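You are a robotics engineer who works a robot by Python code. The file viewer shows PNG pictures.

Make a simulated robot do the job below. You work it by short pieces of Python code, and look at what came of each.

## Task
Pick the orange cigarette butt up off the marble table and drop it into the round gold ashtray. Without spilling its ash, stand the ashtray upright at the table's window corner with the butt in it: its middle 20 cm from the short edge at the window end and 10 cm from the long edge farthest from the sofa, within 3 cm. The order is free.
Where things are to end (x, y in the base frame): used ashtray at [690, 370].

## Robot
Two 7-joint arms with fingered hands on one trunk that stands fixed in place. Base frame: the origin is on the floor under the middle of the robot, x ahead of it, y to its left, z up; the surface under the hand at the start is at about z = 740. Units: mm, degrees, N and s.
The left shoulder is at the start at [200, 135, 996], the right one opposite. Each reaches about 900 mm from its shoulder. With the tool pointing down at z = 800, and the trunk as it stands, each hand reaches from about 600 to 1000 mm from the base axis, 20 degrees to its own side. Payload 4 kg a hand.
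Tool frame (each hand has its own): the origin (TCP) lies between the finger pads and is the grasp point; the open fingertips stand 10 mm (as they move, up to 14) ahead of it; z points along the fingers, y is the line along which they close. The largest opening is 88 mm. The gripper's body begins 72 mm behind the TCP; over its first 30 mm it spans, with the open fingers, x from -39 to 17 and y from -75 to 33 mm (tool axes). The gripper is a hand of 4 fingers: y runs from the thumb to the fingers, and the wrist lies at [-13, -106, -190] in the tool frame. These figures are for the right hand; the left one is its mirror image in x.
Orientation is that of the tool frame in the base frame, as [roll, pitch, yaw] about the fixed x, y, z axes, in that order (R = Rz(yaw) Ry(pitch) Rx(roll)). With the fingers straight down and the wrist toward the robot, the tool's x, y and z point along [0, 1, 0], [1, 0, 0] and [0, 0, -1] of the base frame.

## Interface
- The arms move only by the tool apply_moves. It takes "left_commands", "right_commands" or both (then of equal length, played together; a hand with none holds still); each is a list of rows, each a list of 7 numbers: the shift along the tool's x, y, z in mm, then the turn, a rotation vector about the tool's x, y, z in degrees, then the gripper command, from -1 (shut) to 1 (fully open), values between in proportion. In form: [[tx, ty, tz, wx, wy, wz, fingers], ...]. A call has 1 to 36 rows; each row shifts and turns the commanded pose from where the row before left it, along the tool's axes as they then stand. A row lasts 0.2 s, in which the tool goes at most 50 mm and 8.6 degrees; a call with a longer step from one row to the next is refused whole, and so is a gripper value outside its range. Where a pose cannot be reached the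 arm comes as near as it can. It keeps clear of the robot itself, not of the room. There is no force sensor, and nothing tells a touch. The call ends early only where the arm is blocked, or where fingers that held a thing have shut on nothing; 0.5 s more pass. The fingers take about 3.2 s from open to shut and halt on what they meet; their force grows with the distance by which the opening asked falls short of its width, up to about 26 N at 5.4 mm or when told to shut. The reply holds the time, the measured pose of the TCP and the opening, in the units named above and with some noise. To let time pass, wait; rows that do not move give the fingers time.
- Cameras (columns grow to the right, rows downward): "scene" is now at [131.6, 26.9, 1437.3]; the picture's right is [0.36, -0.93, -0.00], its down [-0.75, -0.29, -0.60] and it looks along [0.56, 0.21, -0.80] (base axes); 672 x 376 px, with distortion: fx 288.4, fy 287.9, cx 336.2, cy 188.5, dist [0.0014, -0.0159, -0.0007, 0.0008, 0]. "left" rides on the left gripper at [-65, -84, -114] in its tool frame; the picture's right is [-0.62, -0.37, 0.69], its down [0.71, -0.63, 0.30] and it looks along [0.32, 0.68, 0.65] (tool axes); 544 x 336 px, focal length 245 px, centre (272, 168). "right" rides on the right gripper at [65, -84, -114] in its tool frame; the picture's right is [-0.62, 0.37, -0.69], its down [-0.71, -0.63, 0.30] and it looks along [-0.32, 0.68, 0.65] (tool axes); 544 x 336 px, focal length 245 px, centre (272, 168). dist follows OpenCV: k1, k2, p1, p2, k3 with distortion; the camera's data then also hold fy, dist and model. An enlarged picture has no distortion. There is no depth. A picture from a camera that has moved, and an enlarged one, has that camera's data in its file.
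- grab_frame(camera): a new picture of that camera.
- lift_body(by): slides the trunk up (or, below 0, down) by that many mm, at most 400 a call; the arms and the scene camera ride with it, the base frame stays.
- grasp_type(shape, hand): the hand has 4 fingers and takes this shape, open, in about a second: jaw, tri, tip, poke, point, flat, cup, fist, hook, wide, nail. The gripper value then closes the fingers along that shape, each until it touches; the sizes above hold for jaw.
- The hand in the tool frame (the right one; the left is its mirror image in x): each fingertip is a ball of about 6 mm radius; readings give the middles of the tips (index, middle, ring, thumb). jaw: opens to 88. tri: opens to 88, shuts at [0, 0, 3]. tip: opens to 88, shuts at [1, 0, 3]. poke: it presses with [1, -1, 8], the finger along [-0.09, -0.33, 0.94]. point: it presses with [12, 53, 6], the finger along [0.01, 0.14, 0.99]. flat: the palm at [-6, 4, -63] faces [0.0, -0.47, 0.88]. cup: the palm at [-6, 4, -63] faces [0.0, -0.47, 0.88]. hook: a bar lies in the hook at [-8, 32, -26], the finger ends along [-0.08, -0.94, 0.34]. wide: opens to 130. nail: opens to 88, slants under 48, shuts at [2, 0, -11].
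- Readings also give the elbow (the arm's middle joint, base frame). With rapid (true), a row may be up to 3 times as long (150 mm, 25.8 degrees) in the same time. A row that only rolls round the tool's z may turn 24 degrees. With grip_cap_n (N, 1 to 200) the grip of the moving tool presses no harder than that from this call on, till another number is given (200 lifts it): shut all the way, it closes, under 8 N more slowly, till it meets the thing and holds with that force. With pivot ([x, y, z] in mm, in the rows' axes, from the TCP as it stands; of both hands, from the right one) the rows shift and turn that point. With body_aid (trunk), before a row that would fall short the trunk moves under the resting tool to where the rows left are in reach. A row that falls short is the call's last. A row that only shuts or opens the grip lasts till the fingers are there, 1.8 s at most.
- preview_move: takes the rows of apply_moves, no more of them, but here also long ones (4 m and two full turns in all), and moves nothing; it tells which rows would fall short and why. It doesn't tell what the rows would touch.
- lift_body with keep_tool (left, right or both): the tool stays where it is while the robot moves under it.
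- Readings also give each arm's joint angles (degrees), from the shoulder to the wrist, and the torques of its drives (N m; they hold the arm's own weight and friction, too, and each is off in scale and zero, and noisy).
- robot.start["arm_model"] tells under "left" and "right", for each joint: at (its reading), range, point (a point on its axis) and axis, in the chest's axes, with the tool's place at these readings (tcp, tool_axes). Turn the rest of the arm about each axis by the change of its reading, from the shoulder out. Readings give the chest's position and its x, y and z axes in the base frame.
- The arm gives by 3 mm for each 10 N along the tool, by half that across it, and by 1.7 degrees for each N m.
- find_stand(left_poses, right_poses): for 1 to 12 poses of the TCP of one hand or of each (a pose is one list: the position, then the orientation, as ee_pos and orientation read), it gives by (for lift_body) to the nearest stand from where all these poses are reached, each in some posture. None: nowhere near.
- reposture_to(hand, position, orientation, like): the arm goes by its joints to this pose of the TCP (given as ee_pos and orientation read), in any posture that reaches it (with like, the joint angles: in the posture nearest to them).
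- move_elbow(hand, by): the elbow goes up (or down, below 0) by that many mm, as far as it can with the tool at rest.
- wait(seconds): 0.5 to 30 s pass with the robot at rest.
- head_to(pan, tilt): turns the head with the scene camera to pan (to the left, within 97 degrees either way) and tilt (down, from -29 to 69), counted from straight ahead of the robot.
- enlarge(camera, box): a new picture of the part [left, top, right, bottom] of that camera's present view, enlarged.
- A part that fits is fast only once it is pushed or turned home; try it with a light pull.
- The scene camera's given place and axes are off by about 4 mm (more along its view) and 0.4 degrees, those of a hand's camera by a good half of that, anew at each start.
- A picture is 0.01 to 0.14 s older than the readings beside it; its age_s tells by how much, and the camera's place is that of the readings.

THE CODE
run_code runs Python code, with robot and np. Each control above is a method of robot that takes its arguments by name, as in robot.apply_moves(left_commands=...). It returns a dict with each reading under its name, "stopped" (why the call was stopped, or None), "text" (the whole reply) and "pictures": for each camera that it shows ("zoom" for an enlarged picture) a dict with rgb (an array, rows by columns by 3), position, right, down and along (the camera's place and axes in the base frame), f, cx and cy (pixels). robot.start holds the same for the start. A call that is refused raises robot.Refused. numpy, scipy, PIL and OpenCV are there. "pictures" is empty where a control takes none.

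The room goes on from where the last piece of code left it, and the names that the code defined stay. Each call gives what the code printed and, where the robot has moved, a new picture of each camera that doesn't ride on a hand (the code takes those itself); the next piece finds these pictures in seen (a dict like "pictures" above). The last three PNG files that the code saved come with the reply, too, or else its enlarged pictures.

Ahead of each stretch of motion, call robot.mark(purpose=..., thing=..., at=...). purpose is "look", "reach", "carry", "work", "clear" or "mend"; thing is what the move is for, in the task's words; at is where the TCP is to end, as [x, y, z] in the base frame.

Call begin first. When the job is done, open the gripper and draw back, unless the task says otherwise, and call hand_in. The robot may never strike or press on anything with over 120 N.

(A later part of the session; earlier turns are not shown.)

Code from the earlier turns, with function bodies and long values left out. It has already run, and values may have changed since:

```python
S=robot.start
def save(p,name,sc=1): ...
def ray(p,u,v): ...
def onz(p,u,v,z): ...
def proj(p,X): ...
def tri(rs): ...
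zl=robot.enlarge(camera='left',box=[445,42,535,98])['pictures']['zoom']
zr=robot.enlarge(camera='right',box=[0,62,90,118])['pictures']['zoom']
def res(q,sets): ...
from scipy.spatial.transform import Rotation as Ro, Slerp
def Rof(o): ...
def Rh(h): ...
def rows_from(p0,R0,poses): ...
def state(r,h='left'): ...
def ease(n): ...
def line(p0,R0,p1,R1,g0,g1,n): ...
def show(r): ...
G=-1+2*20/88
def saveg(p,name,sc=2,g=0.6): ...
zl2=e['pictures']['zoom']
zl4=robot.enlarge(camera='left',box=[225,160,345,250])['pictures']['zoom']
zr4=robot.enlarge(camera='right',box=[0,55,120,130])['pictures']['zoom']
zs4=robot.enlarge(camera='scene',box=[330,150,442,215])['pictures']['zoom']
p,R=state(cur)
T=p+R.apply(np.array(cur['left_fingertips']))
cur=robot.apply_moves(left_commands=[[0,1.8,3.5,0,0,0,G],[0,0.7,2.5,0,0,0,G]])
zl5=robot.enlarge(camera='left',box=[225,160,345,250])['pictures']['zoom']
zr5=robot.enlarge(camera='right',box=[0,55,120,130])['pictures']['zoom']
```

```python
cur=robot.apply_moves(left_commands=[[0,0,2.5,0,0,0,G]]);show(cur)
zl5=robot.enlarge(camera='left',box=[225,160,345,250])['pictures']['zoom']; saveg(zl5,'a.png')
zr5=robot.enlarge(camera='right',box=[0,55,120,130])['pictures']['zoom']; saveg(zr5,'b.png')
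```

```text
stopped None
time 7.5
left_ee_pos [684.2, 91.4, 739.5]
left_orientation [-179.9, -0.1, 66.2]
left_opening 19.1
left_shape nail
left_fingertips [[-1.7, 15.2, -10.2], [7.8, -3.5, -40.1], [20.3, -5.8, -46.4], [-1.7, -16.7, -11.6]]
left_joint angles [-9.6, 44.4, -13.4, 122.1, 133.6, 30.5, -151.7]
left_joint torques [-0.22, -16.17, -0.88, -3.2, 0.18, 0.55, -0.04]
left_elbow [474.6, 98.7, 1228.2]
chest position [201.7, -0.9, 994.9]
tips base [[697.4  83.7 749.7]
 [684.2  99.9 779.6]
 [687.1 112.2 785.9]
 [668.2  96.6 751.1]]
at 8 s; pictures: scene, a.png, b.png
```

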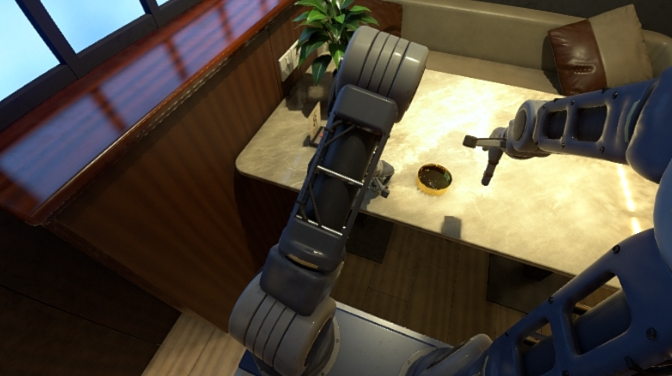

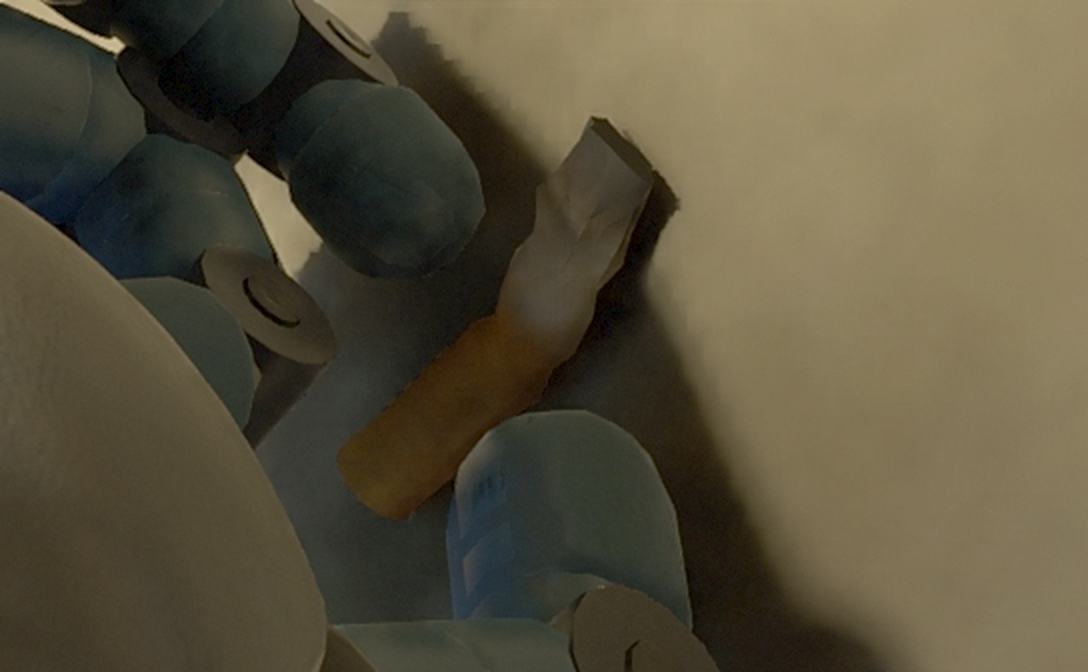

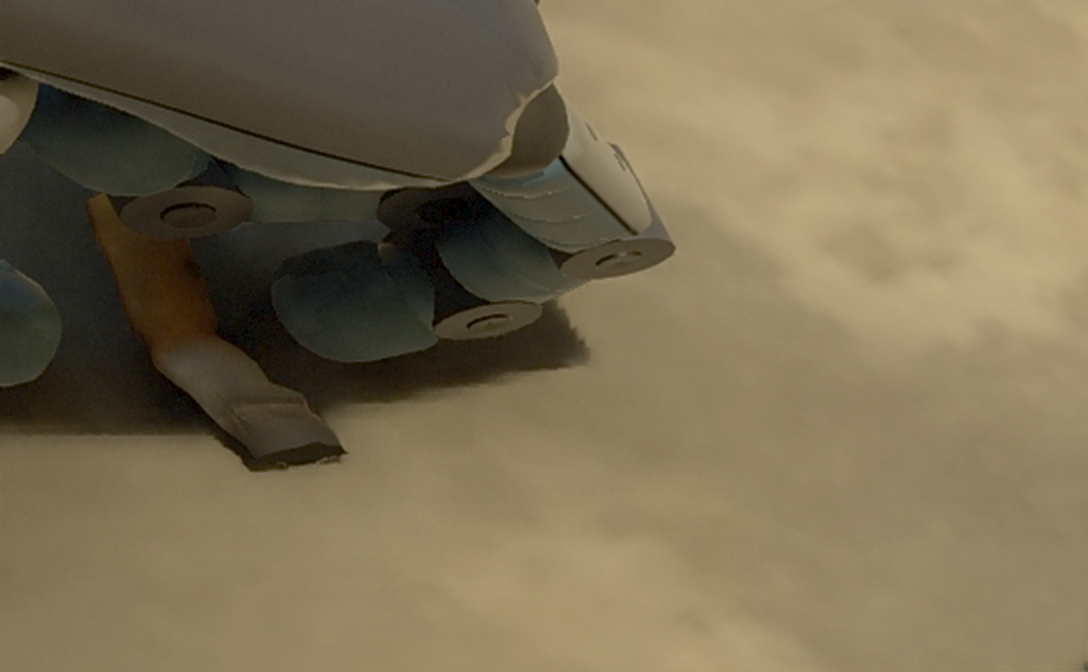

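```python
cur=robot.apply_moves(left_commands=[[0,0,0.7,0,0,0,G],[0,0,0,0,0,0,-1]],grip_cap_n=5);show(cur)
zl5=robot.enlarge(camera='left',box=[225,160,345,250])['pictures']['zoom']; saveg(zl5,'a.png')
zr5=robot.enlarge(camera='right',box=[0,55,120,130])['pictures']['zoom']; saveg(zr5,'b.png')
```

```text
stopped None
time 9.2
left_ee_pos [683.1, 93.4, 740.1]
left_orientation [-180.0, -0.1, 66.2]
left_opening 2.0
left_shape nail
left_fingertips [[-4.7, 4.0, -10.7], [7.1, -3.0, -42.5], [20.8, -5.7, -48.2], [-1.6, -10.9, -11.3]]
left_joint angles [-9.5, 44.5, -13.4, 122.0, 133.5, 30.5, -151.7]
left_joint torques [0.34, -15.37, -0.33, -2.55, -0.12, 0.12, 0.0]
left_elbow [479.9, 95.4, 1230.8]
chest position [201.6, -0.9, 994.9]
tips base [[684.9  87.5 750.8]
 [683.2 101.  782.6]
 [686.2 114.7 788.3]
 [672.5  96.3 751.4]]
at 9 s; pictures: scene, a.png, b.png
```

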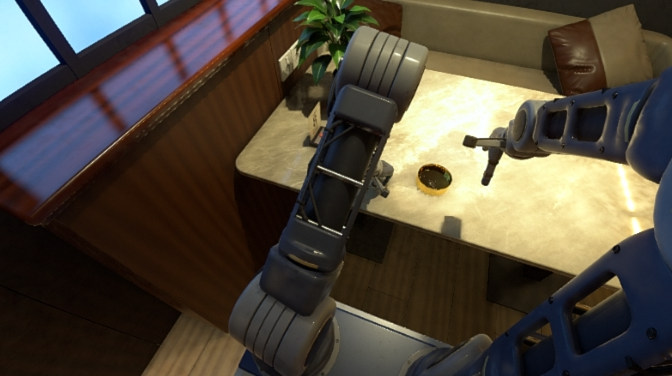

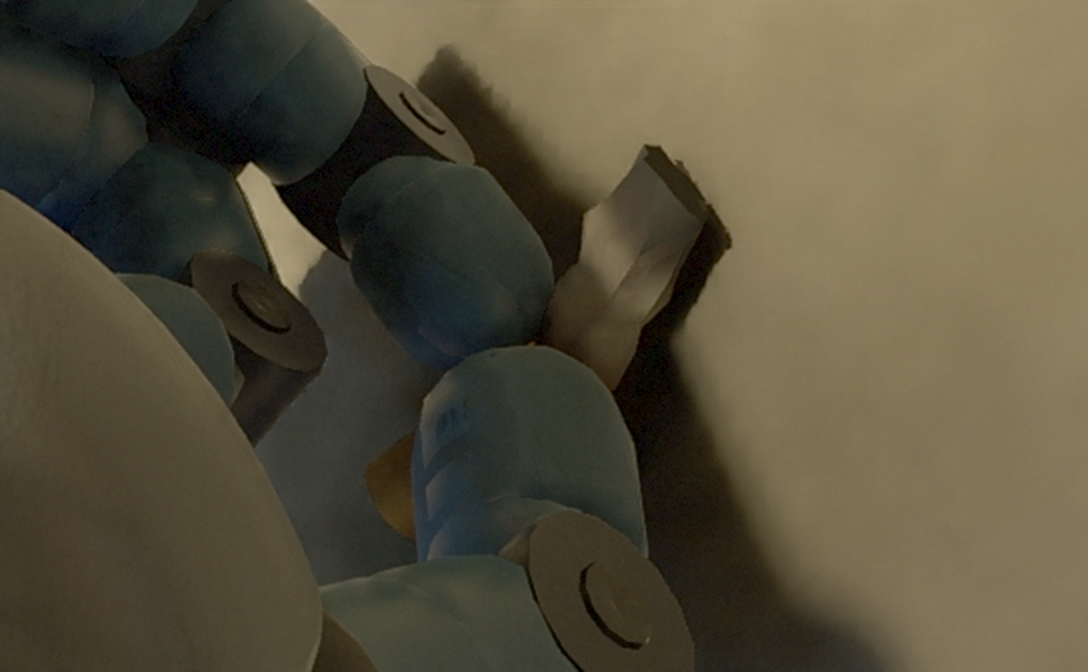

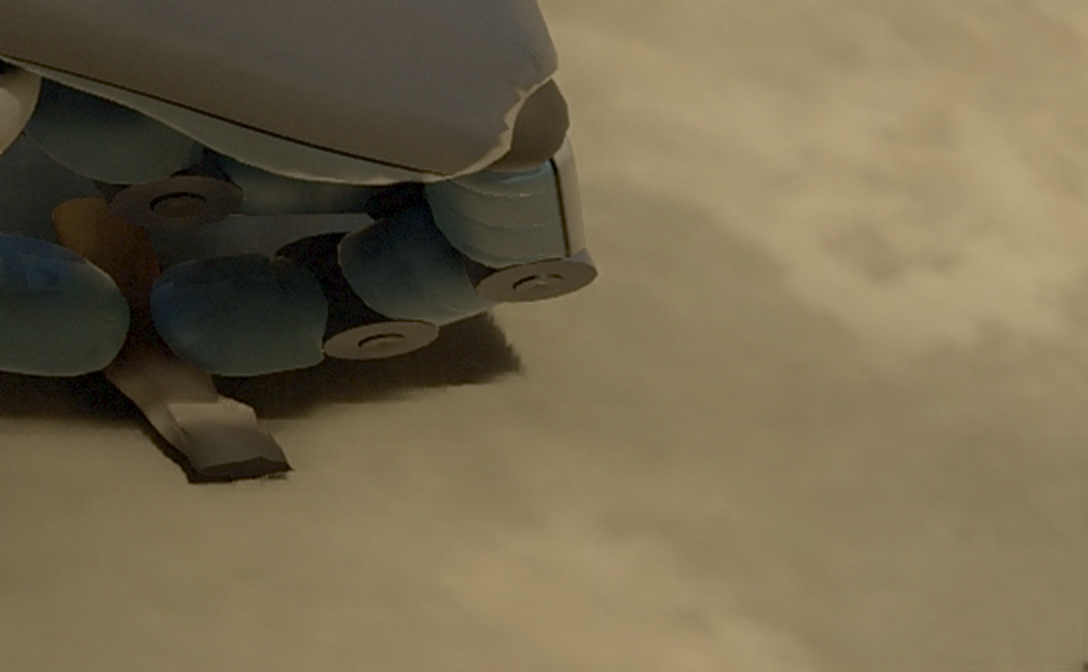

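```python
robot.mark(purpose='carry',thing='orange cigarette butt',at=[750,-48,775])
cur=robot.apply_moves(left_commands=[[0,0,-d,0,0,0,-1] for d in (6,8,8,8)]);show(cur)
zl6=robot.enlarge(camera='left',box=[225,160,345,250])['pictures']['zoom']; saveg(zl6,'a.png')
zr6=robot.enlarge(camera='right',box=[0,45,120,120])['pictures']['zoom']; saveg(zr6,'b.png')
```

```text
stopped None
time 10.5
left_ee_pos [683.1, 91.8, 769.1]
left_orientation [-179.9, -0.1, 66.2]
left_opening 0.0
left_shape nail
left_fingertips [[-3.7, 2.1, -10.9], [6.9, -2.5, -47.2], [21.4, -4.9, -53.3], [-1.6, -7.4, -11.2]]
left_joint angles [-8.7, 39.7, -12.3, 122.9, 128.9, 27.1, -147.7]
left_joint torques [0.43, -16.25, -0.54, -3.47, 0.02, 0.43, 0.0]
left_elbow [457.5, 103.3, 1251.1]
chest position [201.6, -0.9, 994.9]
tips base [[683.5  87.5 780. ]
 [683.6  99.  816.3]
 [687.3 113.2 822.4]
 [675.7  93.3 780.3]]
at 10 s; pictures: scene, a.png, b.png
```

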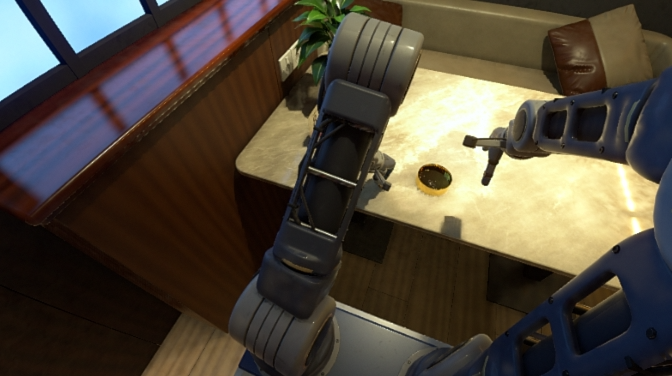

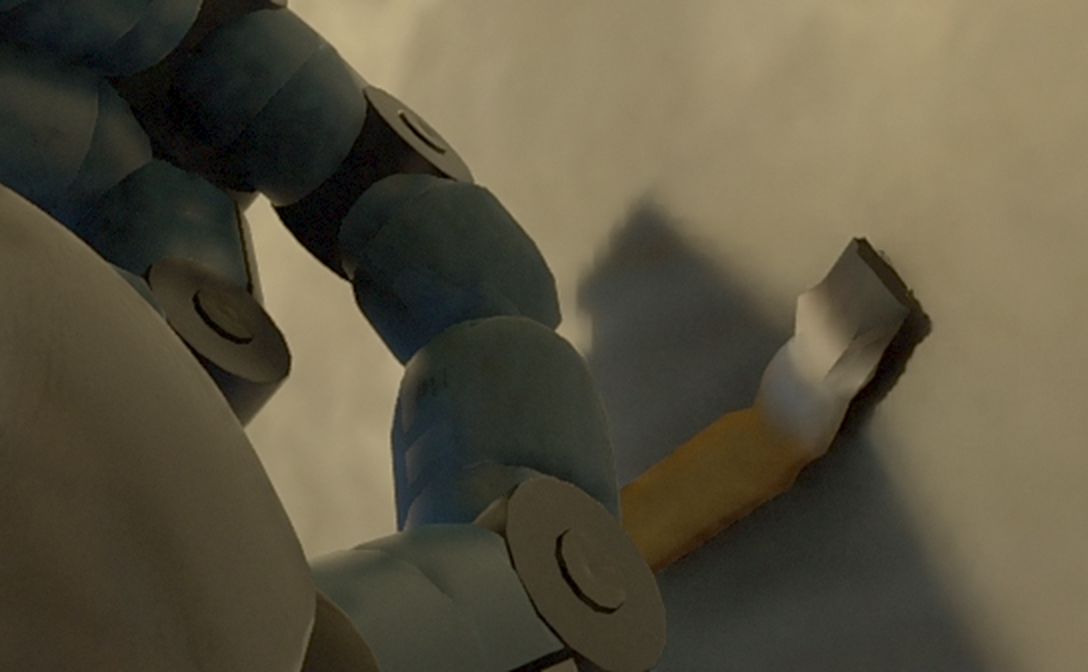

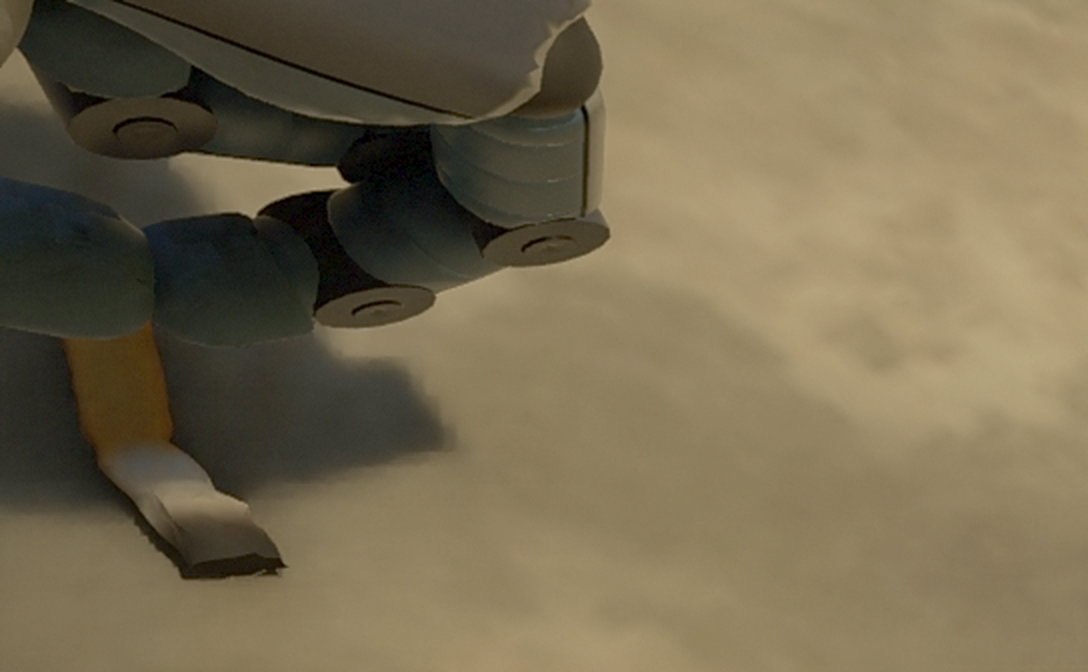

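```python
e=robot.grab_frame(camera='left');print(e.keys())
e=robot.preview_move(left_commands=[[0,0,0,0,0,0,-1]]);print(e.keys())
AM=S['arm_model']['left']
def fk(q):
    Rm=np.eye(3);t=np.zeros(3);ax=[];pt=[]
    for i in range(7):
        a=Rm@np.array(AM['axis'][i]);o=Rm@np.array(AM['point'][i])+t
        ax.append(a);pt.append(o)
        Q=Ro.from_rotvec(a/np.linalg.norm(a)*np.radians(q[i]-AM['at'][i])).as_matrix()
        Rm=Q@Rm;t=Q@(t-o)+o
    return Rm@np.array(AM['tcp'])+t,Rm@np.array(AM['tool_axes']).T,np.array(ax),np.array(pt)
tcp,Rt,ax,pt=fk([-9.5, 44.5, -13.4, 122.0, 133.5, 30.5, -151.7])
J=np.cross(ax,tcp+[0,0,8]-pt)/1000
print(tcp+[201.6,-0.9,994.9]);print(np.round(-J,3).tolist())
# features on the hand and the butt, both hand cameras, same moment
for n,a,b in [('hub',(420,129),(378,308)),('corner1',(857,238),(285,566)),('corner2',(910,310),(180,568)),('mid',(790,432),(137,457)),('kink',(797,296),(248,503))]:
    print(n,tri([ray(zl6,a[0]/2,a[1]/2),ray(zr6,b[0]/2,b[1]/2)]))
for n,a,b in [('hub',(423,110),(381,340)),('corner1',(645,146),(291,468)),('corner2',(706,222),(188,474)),('kink',(583,213),(254,408))]:
    print(n,tri([ray(zl5,a[0]/2,a[1]/2),ray(zr5,b[0]/2,b[1]/2)]))
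print([robot.grab_frame(camera='left')['pictures']['left']['position'] for i in range(4)])
```

```text
dict_keys(['stopped', 'text', 'taken', 'pictures'])
dict_keys(['stopped', 'text', 'every row is in reach', 'left fingertips at the last pose, as now bent (base frame)', 'pictures'])
[683.3  91.9 741.4]
[[-0.042, -0.483, -0.0], [0.243, -0.041, 0.483], [0.059, 0.515, 0.027], [0.471, -0.032, 0.204], [-0.08, -0.043, -0.028], [-0.103, 0.154, -0.098], [0.001, 0.027, -0.007]]
hub (array([689.3,  75.9, 789.7]), [np.float64(1.3488117374144684), np.float64(1.3488117374143325)])
corner1 (array([673.7,  69. , 752.8]), [np.float64(0.720092589660403), np.float64(0.7200925896605465)])
corner2 (array([664.3,  72.4, 755.6]), [np.float64(0.8472630652453983), np.float64(0.8472630652453365)])
mid (array([672.3,  86.7, 752.1]), [np.float64(1.0462115870404418), np.float64(1.0462115870404418)])
kink (array([675.5,  75.9, 755.1]), [np.float64(1.1502917615322394), np.float64(1.1502917615321748)])
hub (array([691.1,  74.9, 760.3]), [np.float64(1.8262730591889742), np.float64(1.8262730591889622)])
corner1 (array([675. ,  69.3, 752.2]), [np.float64(1.0930907571055193), np.float64(1.0930907571056294)])
corner2 (array([665.7,  72.5, 753.7]), [np.float64(1.4384603728339083), np.float64(1.4384603728338683)])
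kink (array([677. ,  76.3, 753.6]), [np.float64(1.5353602216571296), np.float64(1.5353602216570974)])
[array([580. ,  65.7, 883.4]), array([580. ,  65.7, 883.4]), array([580. ,  65.7, 883.4]), array([580. ,  65.7, 883.4])]
at 10 s; pictures: scene
```

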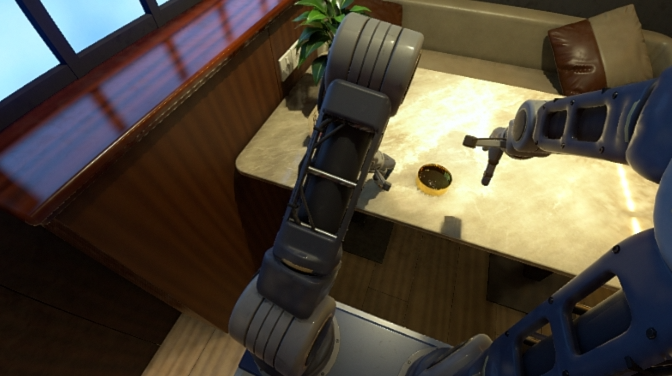

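```python
robot.mark(purpose='mend',thing='orange cigarette butt',at=[681,95,736])
G=-1+2*21/88
rows=[[0.5,-1,3,0,0,0,G],[0.5,-1,5,0,0,0,G],[0.5,-1,7,0,0,0,G],[0.5,-0.5,7,0,0,0,G],[0,0,5,0,0,0,G],[0,0,3,0,0,0,G],[0,0,2,0,0,0,G]]
cur=robot.apply_moves(left_commands=rows);show(cur)
zl7=robot.enlarge(camera='left',box=[225,160,345,250])['pictures']['zoom']; saveg(zl7,'a.png')
zr7=robot.enlarge(camera='right',box=[0,55,120,130])['pictures']['zoom']; saveg(zr7,'b.png')
```

```text
stopped None
time 12.2
left_ee_pos [681.0, 95.9, 735.2]
left_orientation [-179.9, -0.1, 66.1]
left_opening 21.5
left_shape nail
left_fingertips [[-2.4, 14.8, -10.0], [6.9, -4.0, -39.1], [20.9, -5.7, -46.5], [-1.9, -17.1, -11.5]]
left_joint angles [-10.3, 45.1, -14.8, 122.5, 133.3, 31.9, -151.5]
left_joint torques [-0.2, -16.65, -1.23, -3.32, 0.2, 0.55, -0.05]
left_elbow [480.9, 92.5, 1224.3]
chest position [201.7, -0.9, 994.9]
tips base [[693.6  87.7 745.2]
 [680.2 103.7 774.3]
 [684.3 117.2 781.7]
 [664.6 101.1 746.7]]
at 12 s; pictures: scene, a.png, b.png
```

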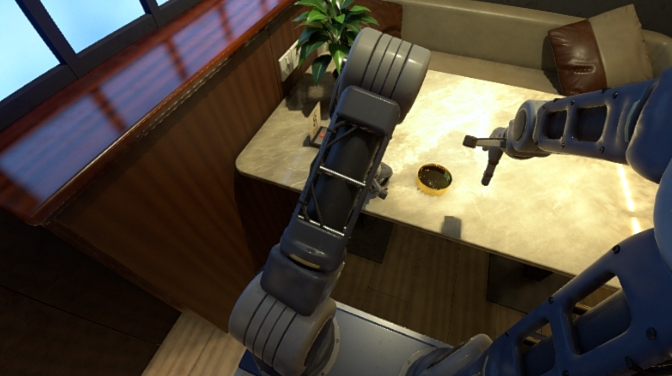

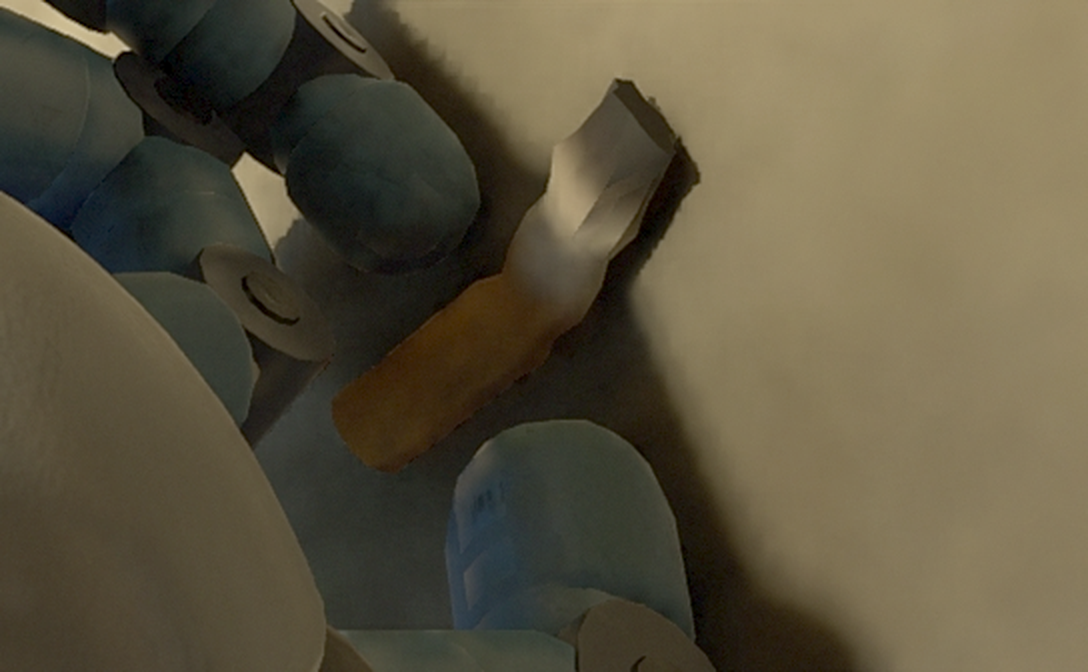

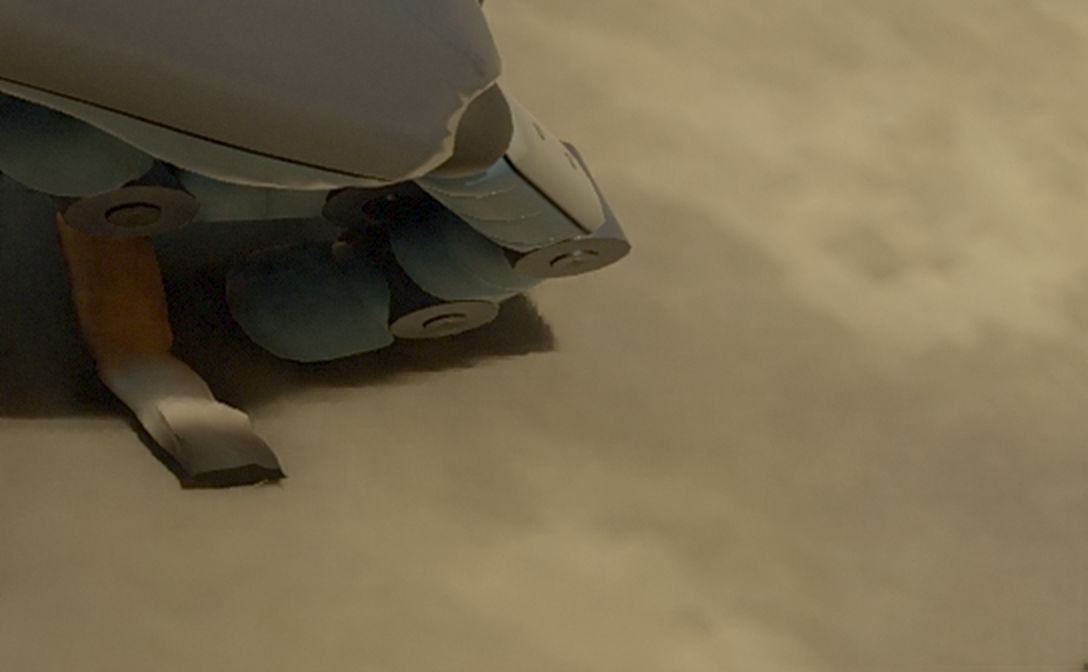

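```python
cur=robot.apply_moves(left_commands=[[0,0,2,0,0,0,G]]);show(cur)
zl7=robot.enlarge(camera='left',box=[225,160,345,250])['pictures']['zoom']; saveg(zl7,'a.png')
zr7=robot.enlarge(camera='right',box=[0,55,120,130])['pictures']['zoom']; saveg(zr7,'b.png')
```

```text
stopped None
time 12.7
left_ee_pos [681.1, 95.4, 734.7]
left_orientation [-180.0, -0.1, 66.2]
left_opening 21.5
left_shape nail
left_fingertips [[-1.8, 16.1, -11.4], [6.9, -4.0, -39.1], [20.9, -5.7, -46.5], [-1.9, -17.1, -11.5]]
left_joint angles [-10.4, 45.2, -14.9, 122.5, 133.6, 32.1, -151.6]
left_joint torques [-0.08, -15.57, -1.07, -2.96, 0.08, 0.38, -0.05]
left_elbow [475.2, 95.3, 1223.8]
chest position [201.6, -0.9, 994.9]
tips base [[695.1  87.2 746.1]
 [680.2 103.3 773.8]
 [684.3 116.7 781.2]
 [664.7 100.5 746.2]]
at 13 s; pictures: scene, a.png, b.png
```

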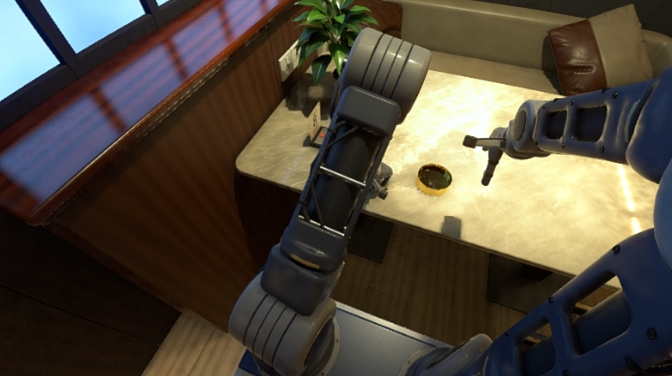

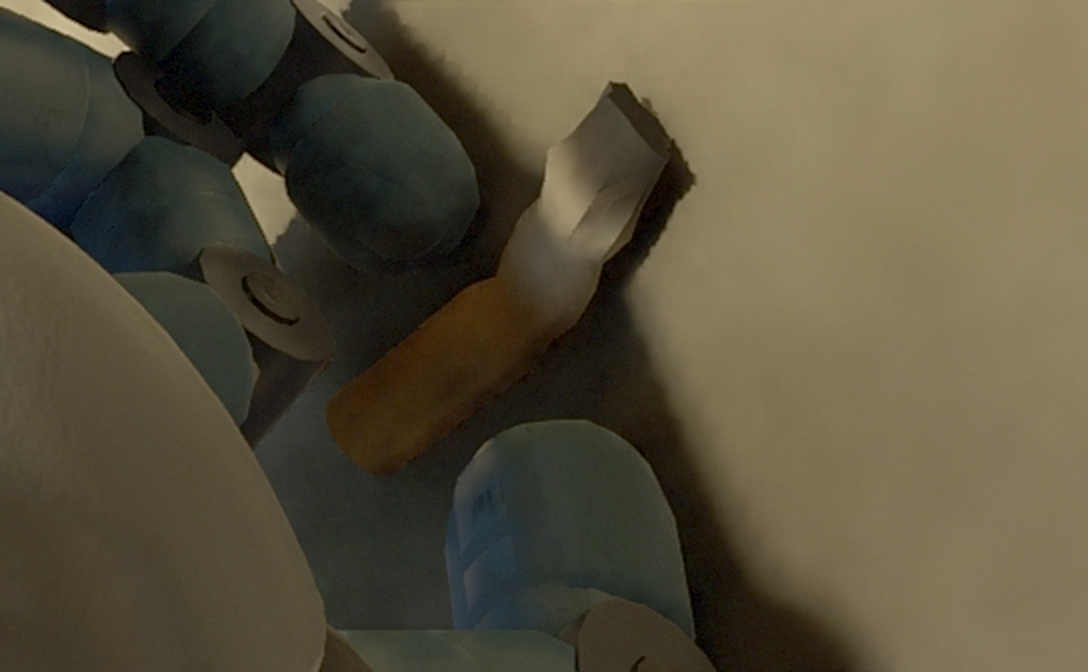

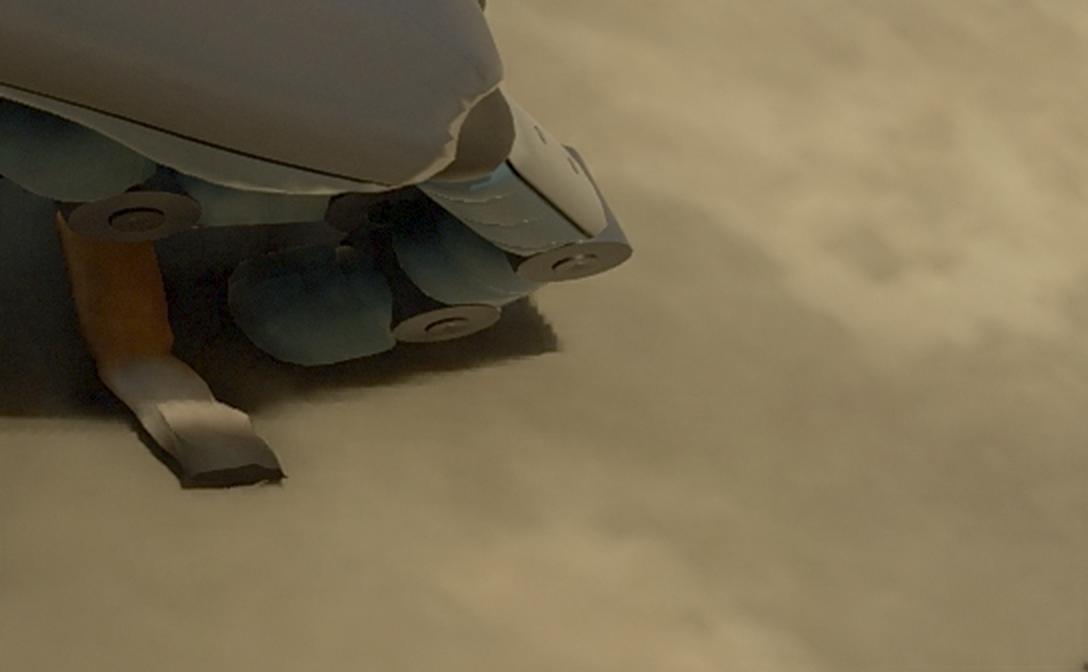

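```python
cur=robot.apply_moves(left_commands=[[0,0,0.6,0,0,0,G],[0,0,0,0,0,0,-1]],grip_cap_n=5);show(cur)
zl8=robot.enlarge(camera='left',box=[225,160,345,250])['pictures']['zoom']; saveg(zl8,'a.png')
zr8=robot.enlarge(camera='right',box=[0,55,120,130])['pictures']['zoom']; saveg(zr8,'b.png')
```

```text
stopped None
time 14.3
left_ee_pos [680.8, 96.7, 734.8]
left_orientation [-180.0, -0.1, 66.2]
left_opening 3.5
left_shape nail
left_fingertips [[-3.9, 5.0, -11.1], [6.5, -3.6, -44.5], [21.2, -6.7, -50.5], [-1.7, -10.4, -11.5]]
left_joint angles [-10.4, 45.2, -14.9, 122.5, 133.6, 32.1, -151.6]
left_joint torques [0.19, -16.75, -1.06, -2.93, 0.0, 0.45, -0.02]
left_elbow [475.2, 95.3, 1223.8]
chest position [201.6, -0.9, 994.9]
tips base [[683.8  91.1 745.9]
 [680.1 104.  779.3]
 [683.2 118.7 785.3]
 [670.6  99.3 746.3]]
at 14 s; pictures: scene, a.png, b.png
```

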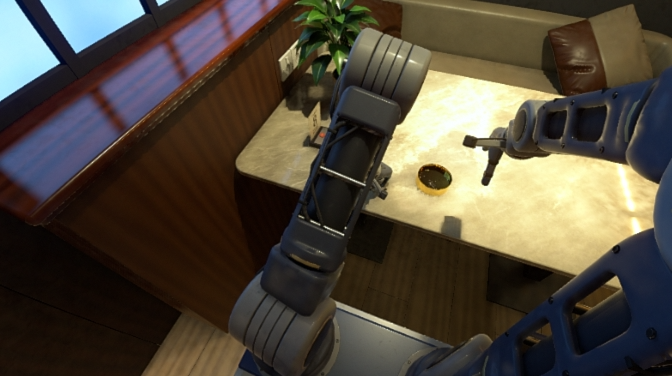

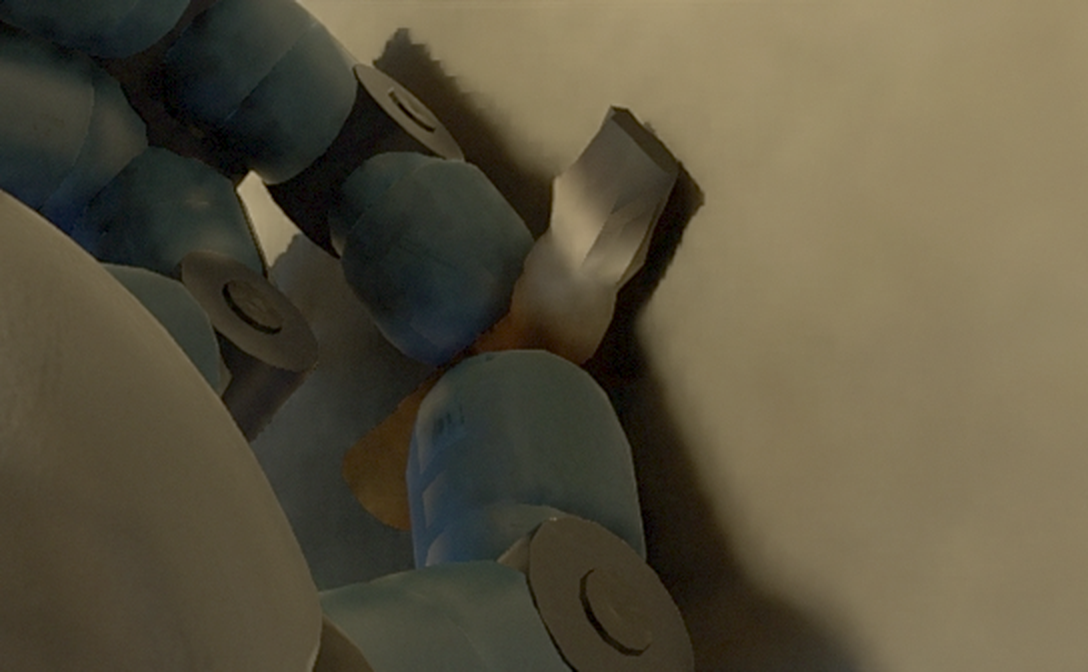

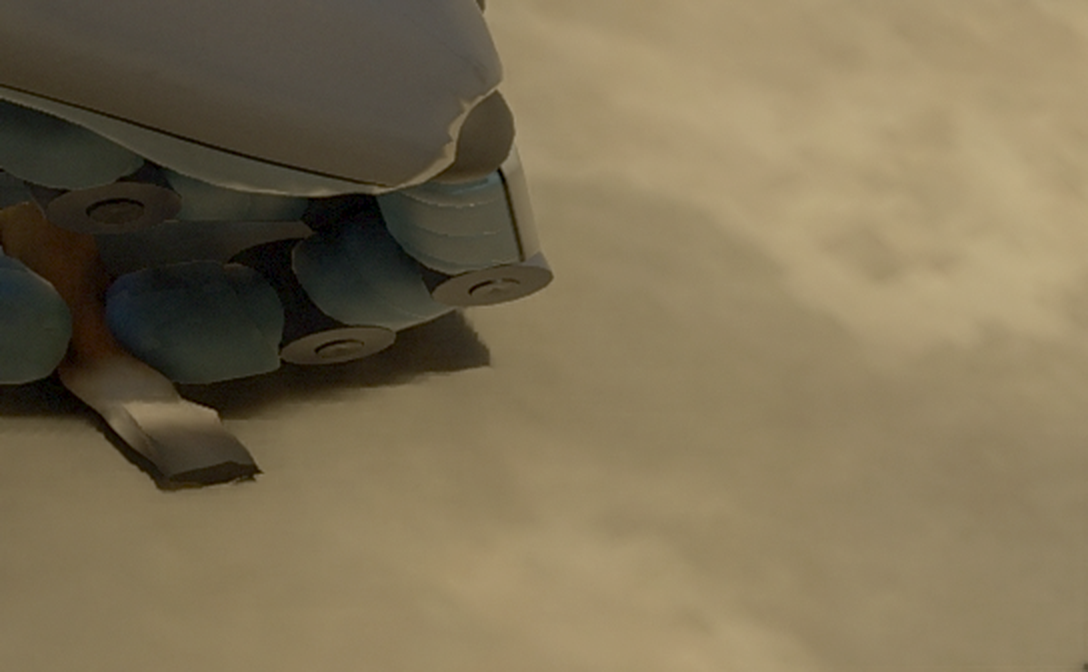

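```python
robot.mark(purpose='carry',thing='orange cigarette butt',at=[755,-50,765])
cur=robot.apply_moves(left_commands=[[0,0,-d,0,0,0,-1] for d in (4,7,8)]);show(cur)
zl9=robot.enlarge(camera='left',box=[225,160,345,250])['pictures']['zoom']; saveg(zl9,'a.png')
zr9=robot.enlarge(camera='right',box=[0,45,120,120])['pictures']['zoom']; saveg(zr9,'b.png')
l9=robot.grab_frame(camera='left')['pictures']['left']; save(l9,'c.png',2)
```

```text
stopped None
time 15.4
left_ee_pos [681.1, 96.1, 752.9]
left_orientation [-180.0, -0.1, 66.2]
left_opening 2.4
left_shape nail
left_fingertips [[-2.8, 4.5, -11.7], [6.9, -1.9, -48.4], [20.8, -4.6, -52.8], [-1.7, -10.4, -11.5]]
left_joint angles [-9.9, 42.2, -14.4, 122.9, 130.7, 29.9, -149.2]
left_joint torques [0.28, -15.85, -0.69, -2.94, 0.04, 0.46, -0.02]
left_elbow [467.6, 98.8, 1239.1]
chest position [201.7, -0.9, 994.9]
tips base [[684.1  91.7 764.6]
 [682.1 103.1 801.3]
 [685.2 116.9 805.7]
 [670.9  98.7 764.4]]
at 15 s; pictures: scene, a.png, b.png, c.png
```

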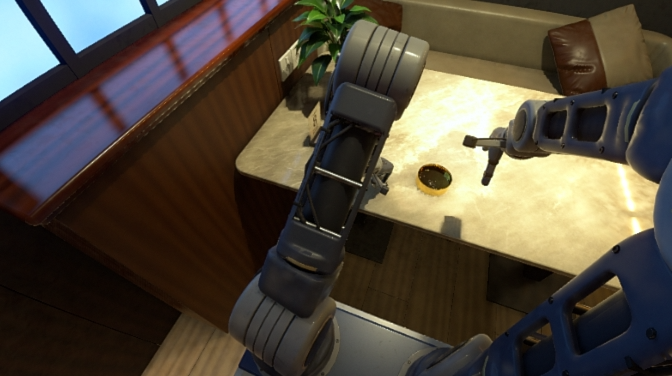

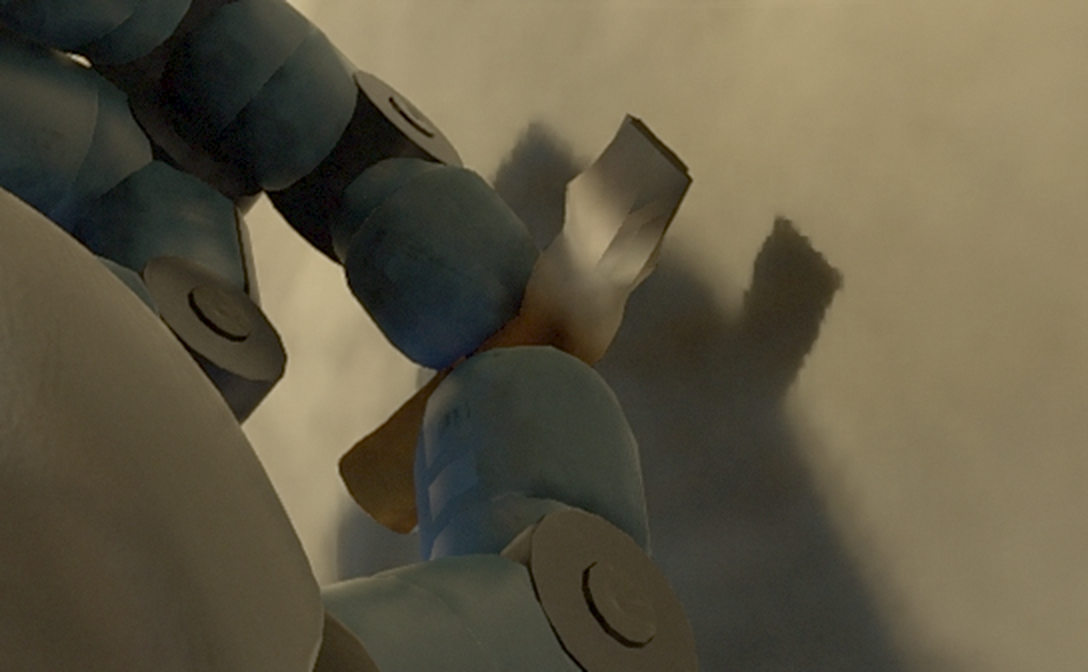

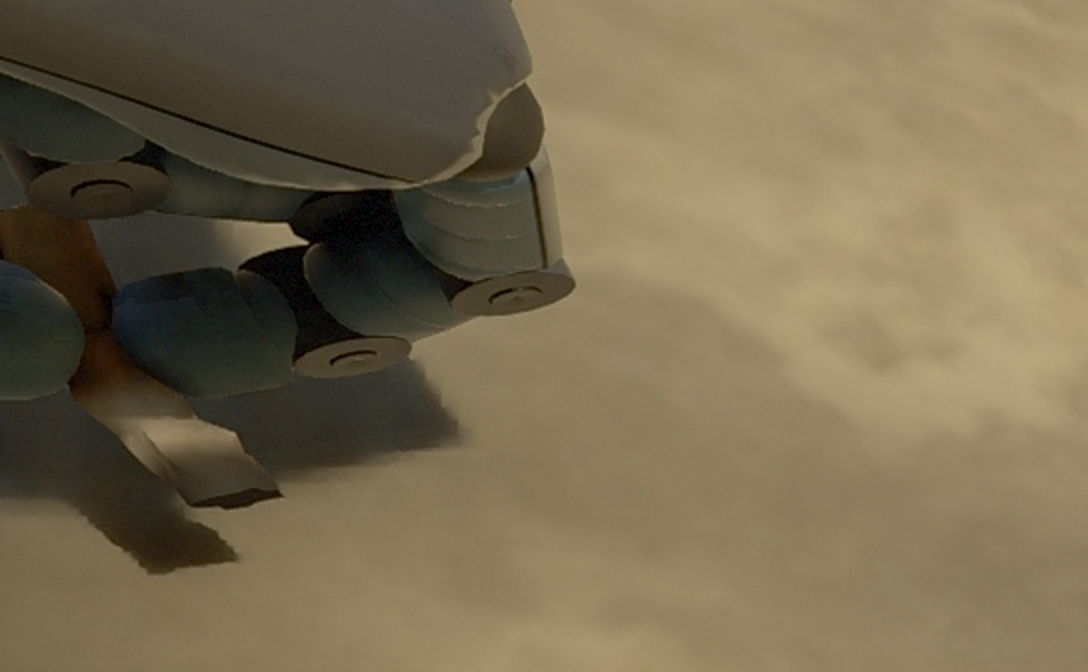

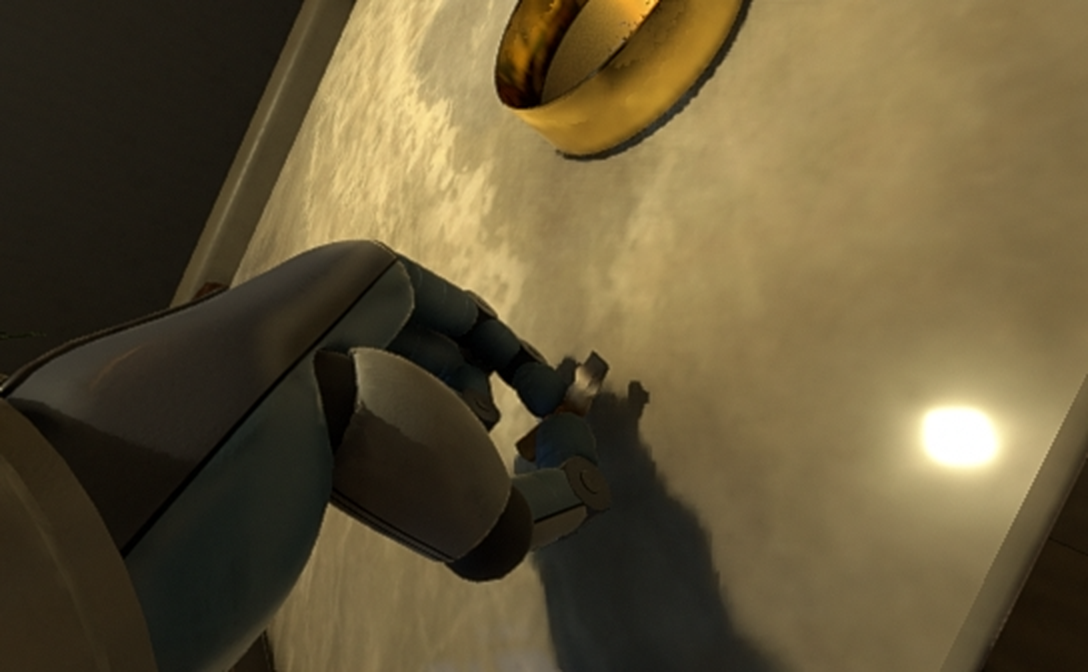

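```python
from scipy.interpolate import BSpline
def curve(ctrl,n,prof=None):
    ctrl=np.array(ctrl,float);k=min(3,len(ctrl)-1)
    kn=np.r_[[0]*k,np.linspace(0,1,len(ctrl)-k+1),[1]*k]
    pts=BSpline(kn,ctrl,k)(np.linspace(0,1,600))
    s=np.r_[0,np.cumsum(np.linalg.norm(np.diff(pts,axis=0),axis=1))];s/=s[-1]
    e=ease(n) if prof is None else prof
    return np.stack([np.interp(e,s,pts[:,i]) for i in range(3)],1),e
Pc=np.array([681.8,95.5,752.7]);Rc=Rh(-24)
pts,e=curve([Pc,Pc+[0,0,30],[700,55,795],[745,-30,795],[755,-50,790],[755,-50,761]],14)
print(pts)
rows=rows_from(Pc,Rc,[(q,Rc,-1) for q in pts])
pv=robot.preview_move(left_commands=rows);print(pv['text'])
if 'every row is in reach' in pv['text']:
    cur=robot.apply_moves(left_commands=rows);show(cur);Pc=pts[-1]
    l10=robot.grab_frame(camera='left')['pictures']['left']; save(l10,'a.png',2)
    r10=robot.grab_frame(camera='right')['pictures']['right']; save(r10,'b.png',2)
    zl10=robot.enlarge(camera='left',box=[160,110,450,290])['pictures']['zoom']; saveg(zl10,'c.png')
```

```text
[[681.8  95.4 755.7]
 [682.3  94.3 764. ]
 [684.6  89.3 775.6]
 [690.2  77.3 785.3]
 [698.2  60.6 790.4]
 [707.5  41.8 792.9]
 [717.5  22.3 794.2]
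 [727.6   2.8 794.5]
 [737.4 -15.9 794. ]
 [746.2 -32.9 792.3]
 [752.7 -45.4 784.5]
 [754.7 -49.3 772.4]
 [755.  -50.  764. ]
 [755.  -50.  761. ]]
every row is in reach
left fingertips at the last pose, as now bent (base frame): [[757.0, -55.0, 773.0], [755.0, -43.0, 810.0], [759.0, -30.0, 815.0], [744.0, -48.0, 774.0]]
stopped None
time 18.6
left_ee_pos [754.1, -50.0, 763.0]
left_orientation [-180.0, 0.0, 66.2]
left_opening 2.4
left_shape nail
left_fingertips [[-2.8, 4.5, -11.7], [6.9, -1.9, -48.4], [20.8, -4.6, -52.8], [-1.7, -10.4, -11.5]]
left_joint angles [-21.0, 47.4, -6.9, 103.3, 132.3, 11.4, -135.9]
left_joint torques [-0.24, -18.42, -0.55, -4.27, 0.16, 0.5, -0.04]
left_elbow [472.2, 34.3, 1211.6]
chest position [201.7, -1.1, 995.1]
tips base [[757.1 -54.4 774.7]
 [755.1 -42.9 811.4]
 [758.3 -29.1 815.8]
 [743.9 -47.4 774.5]]
at 19 s; pictures: scene, a.png, b.png, c.png
```

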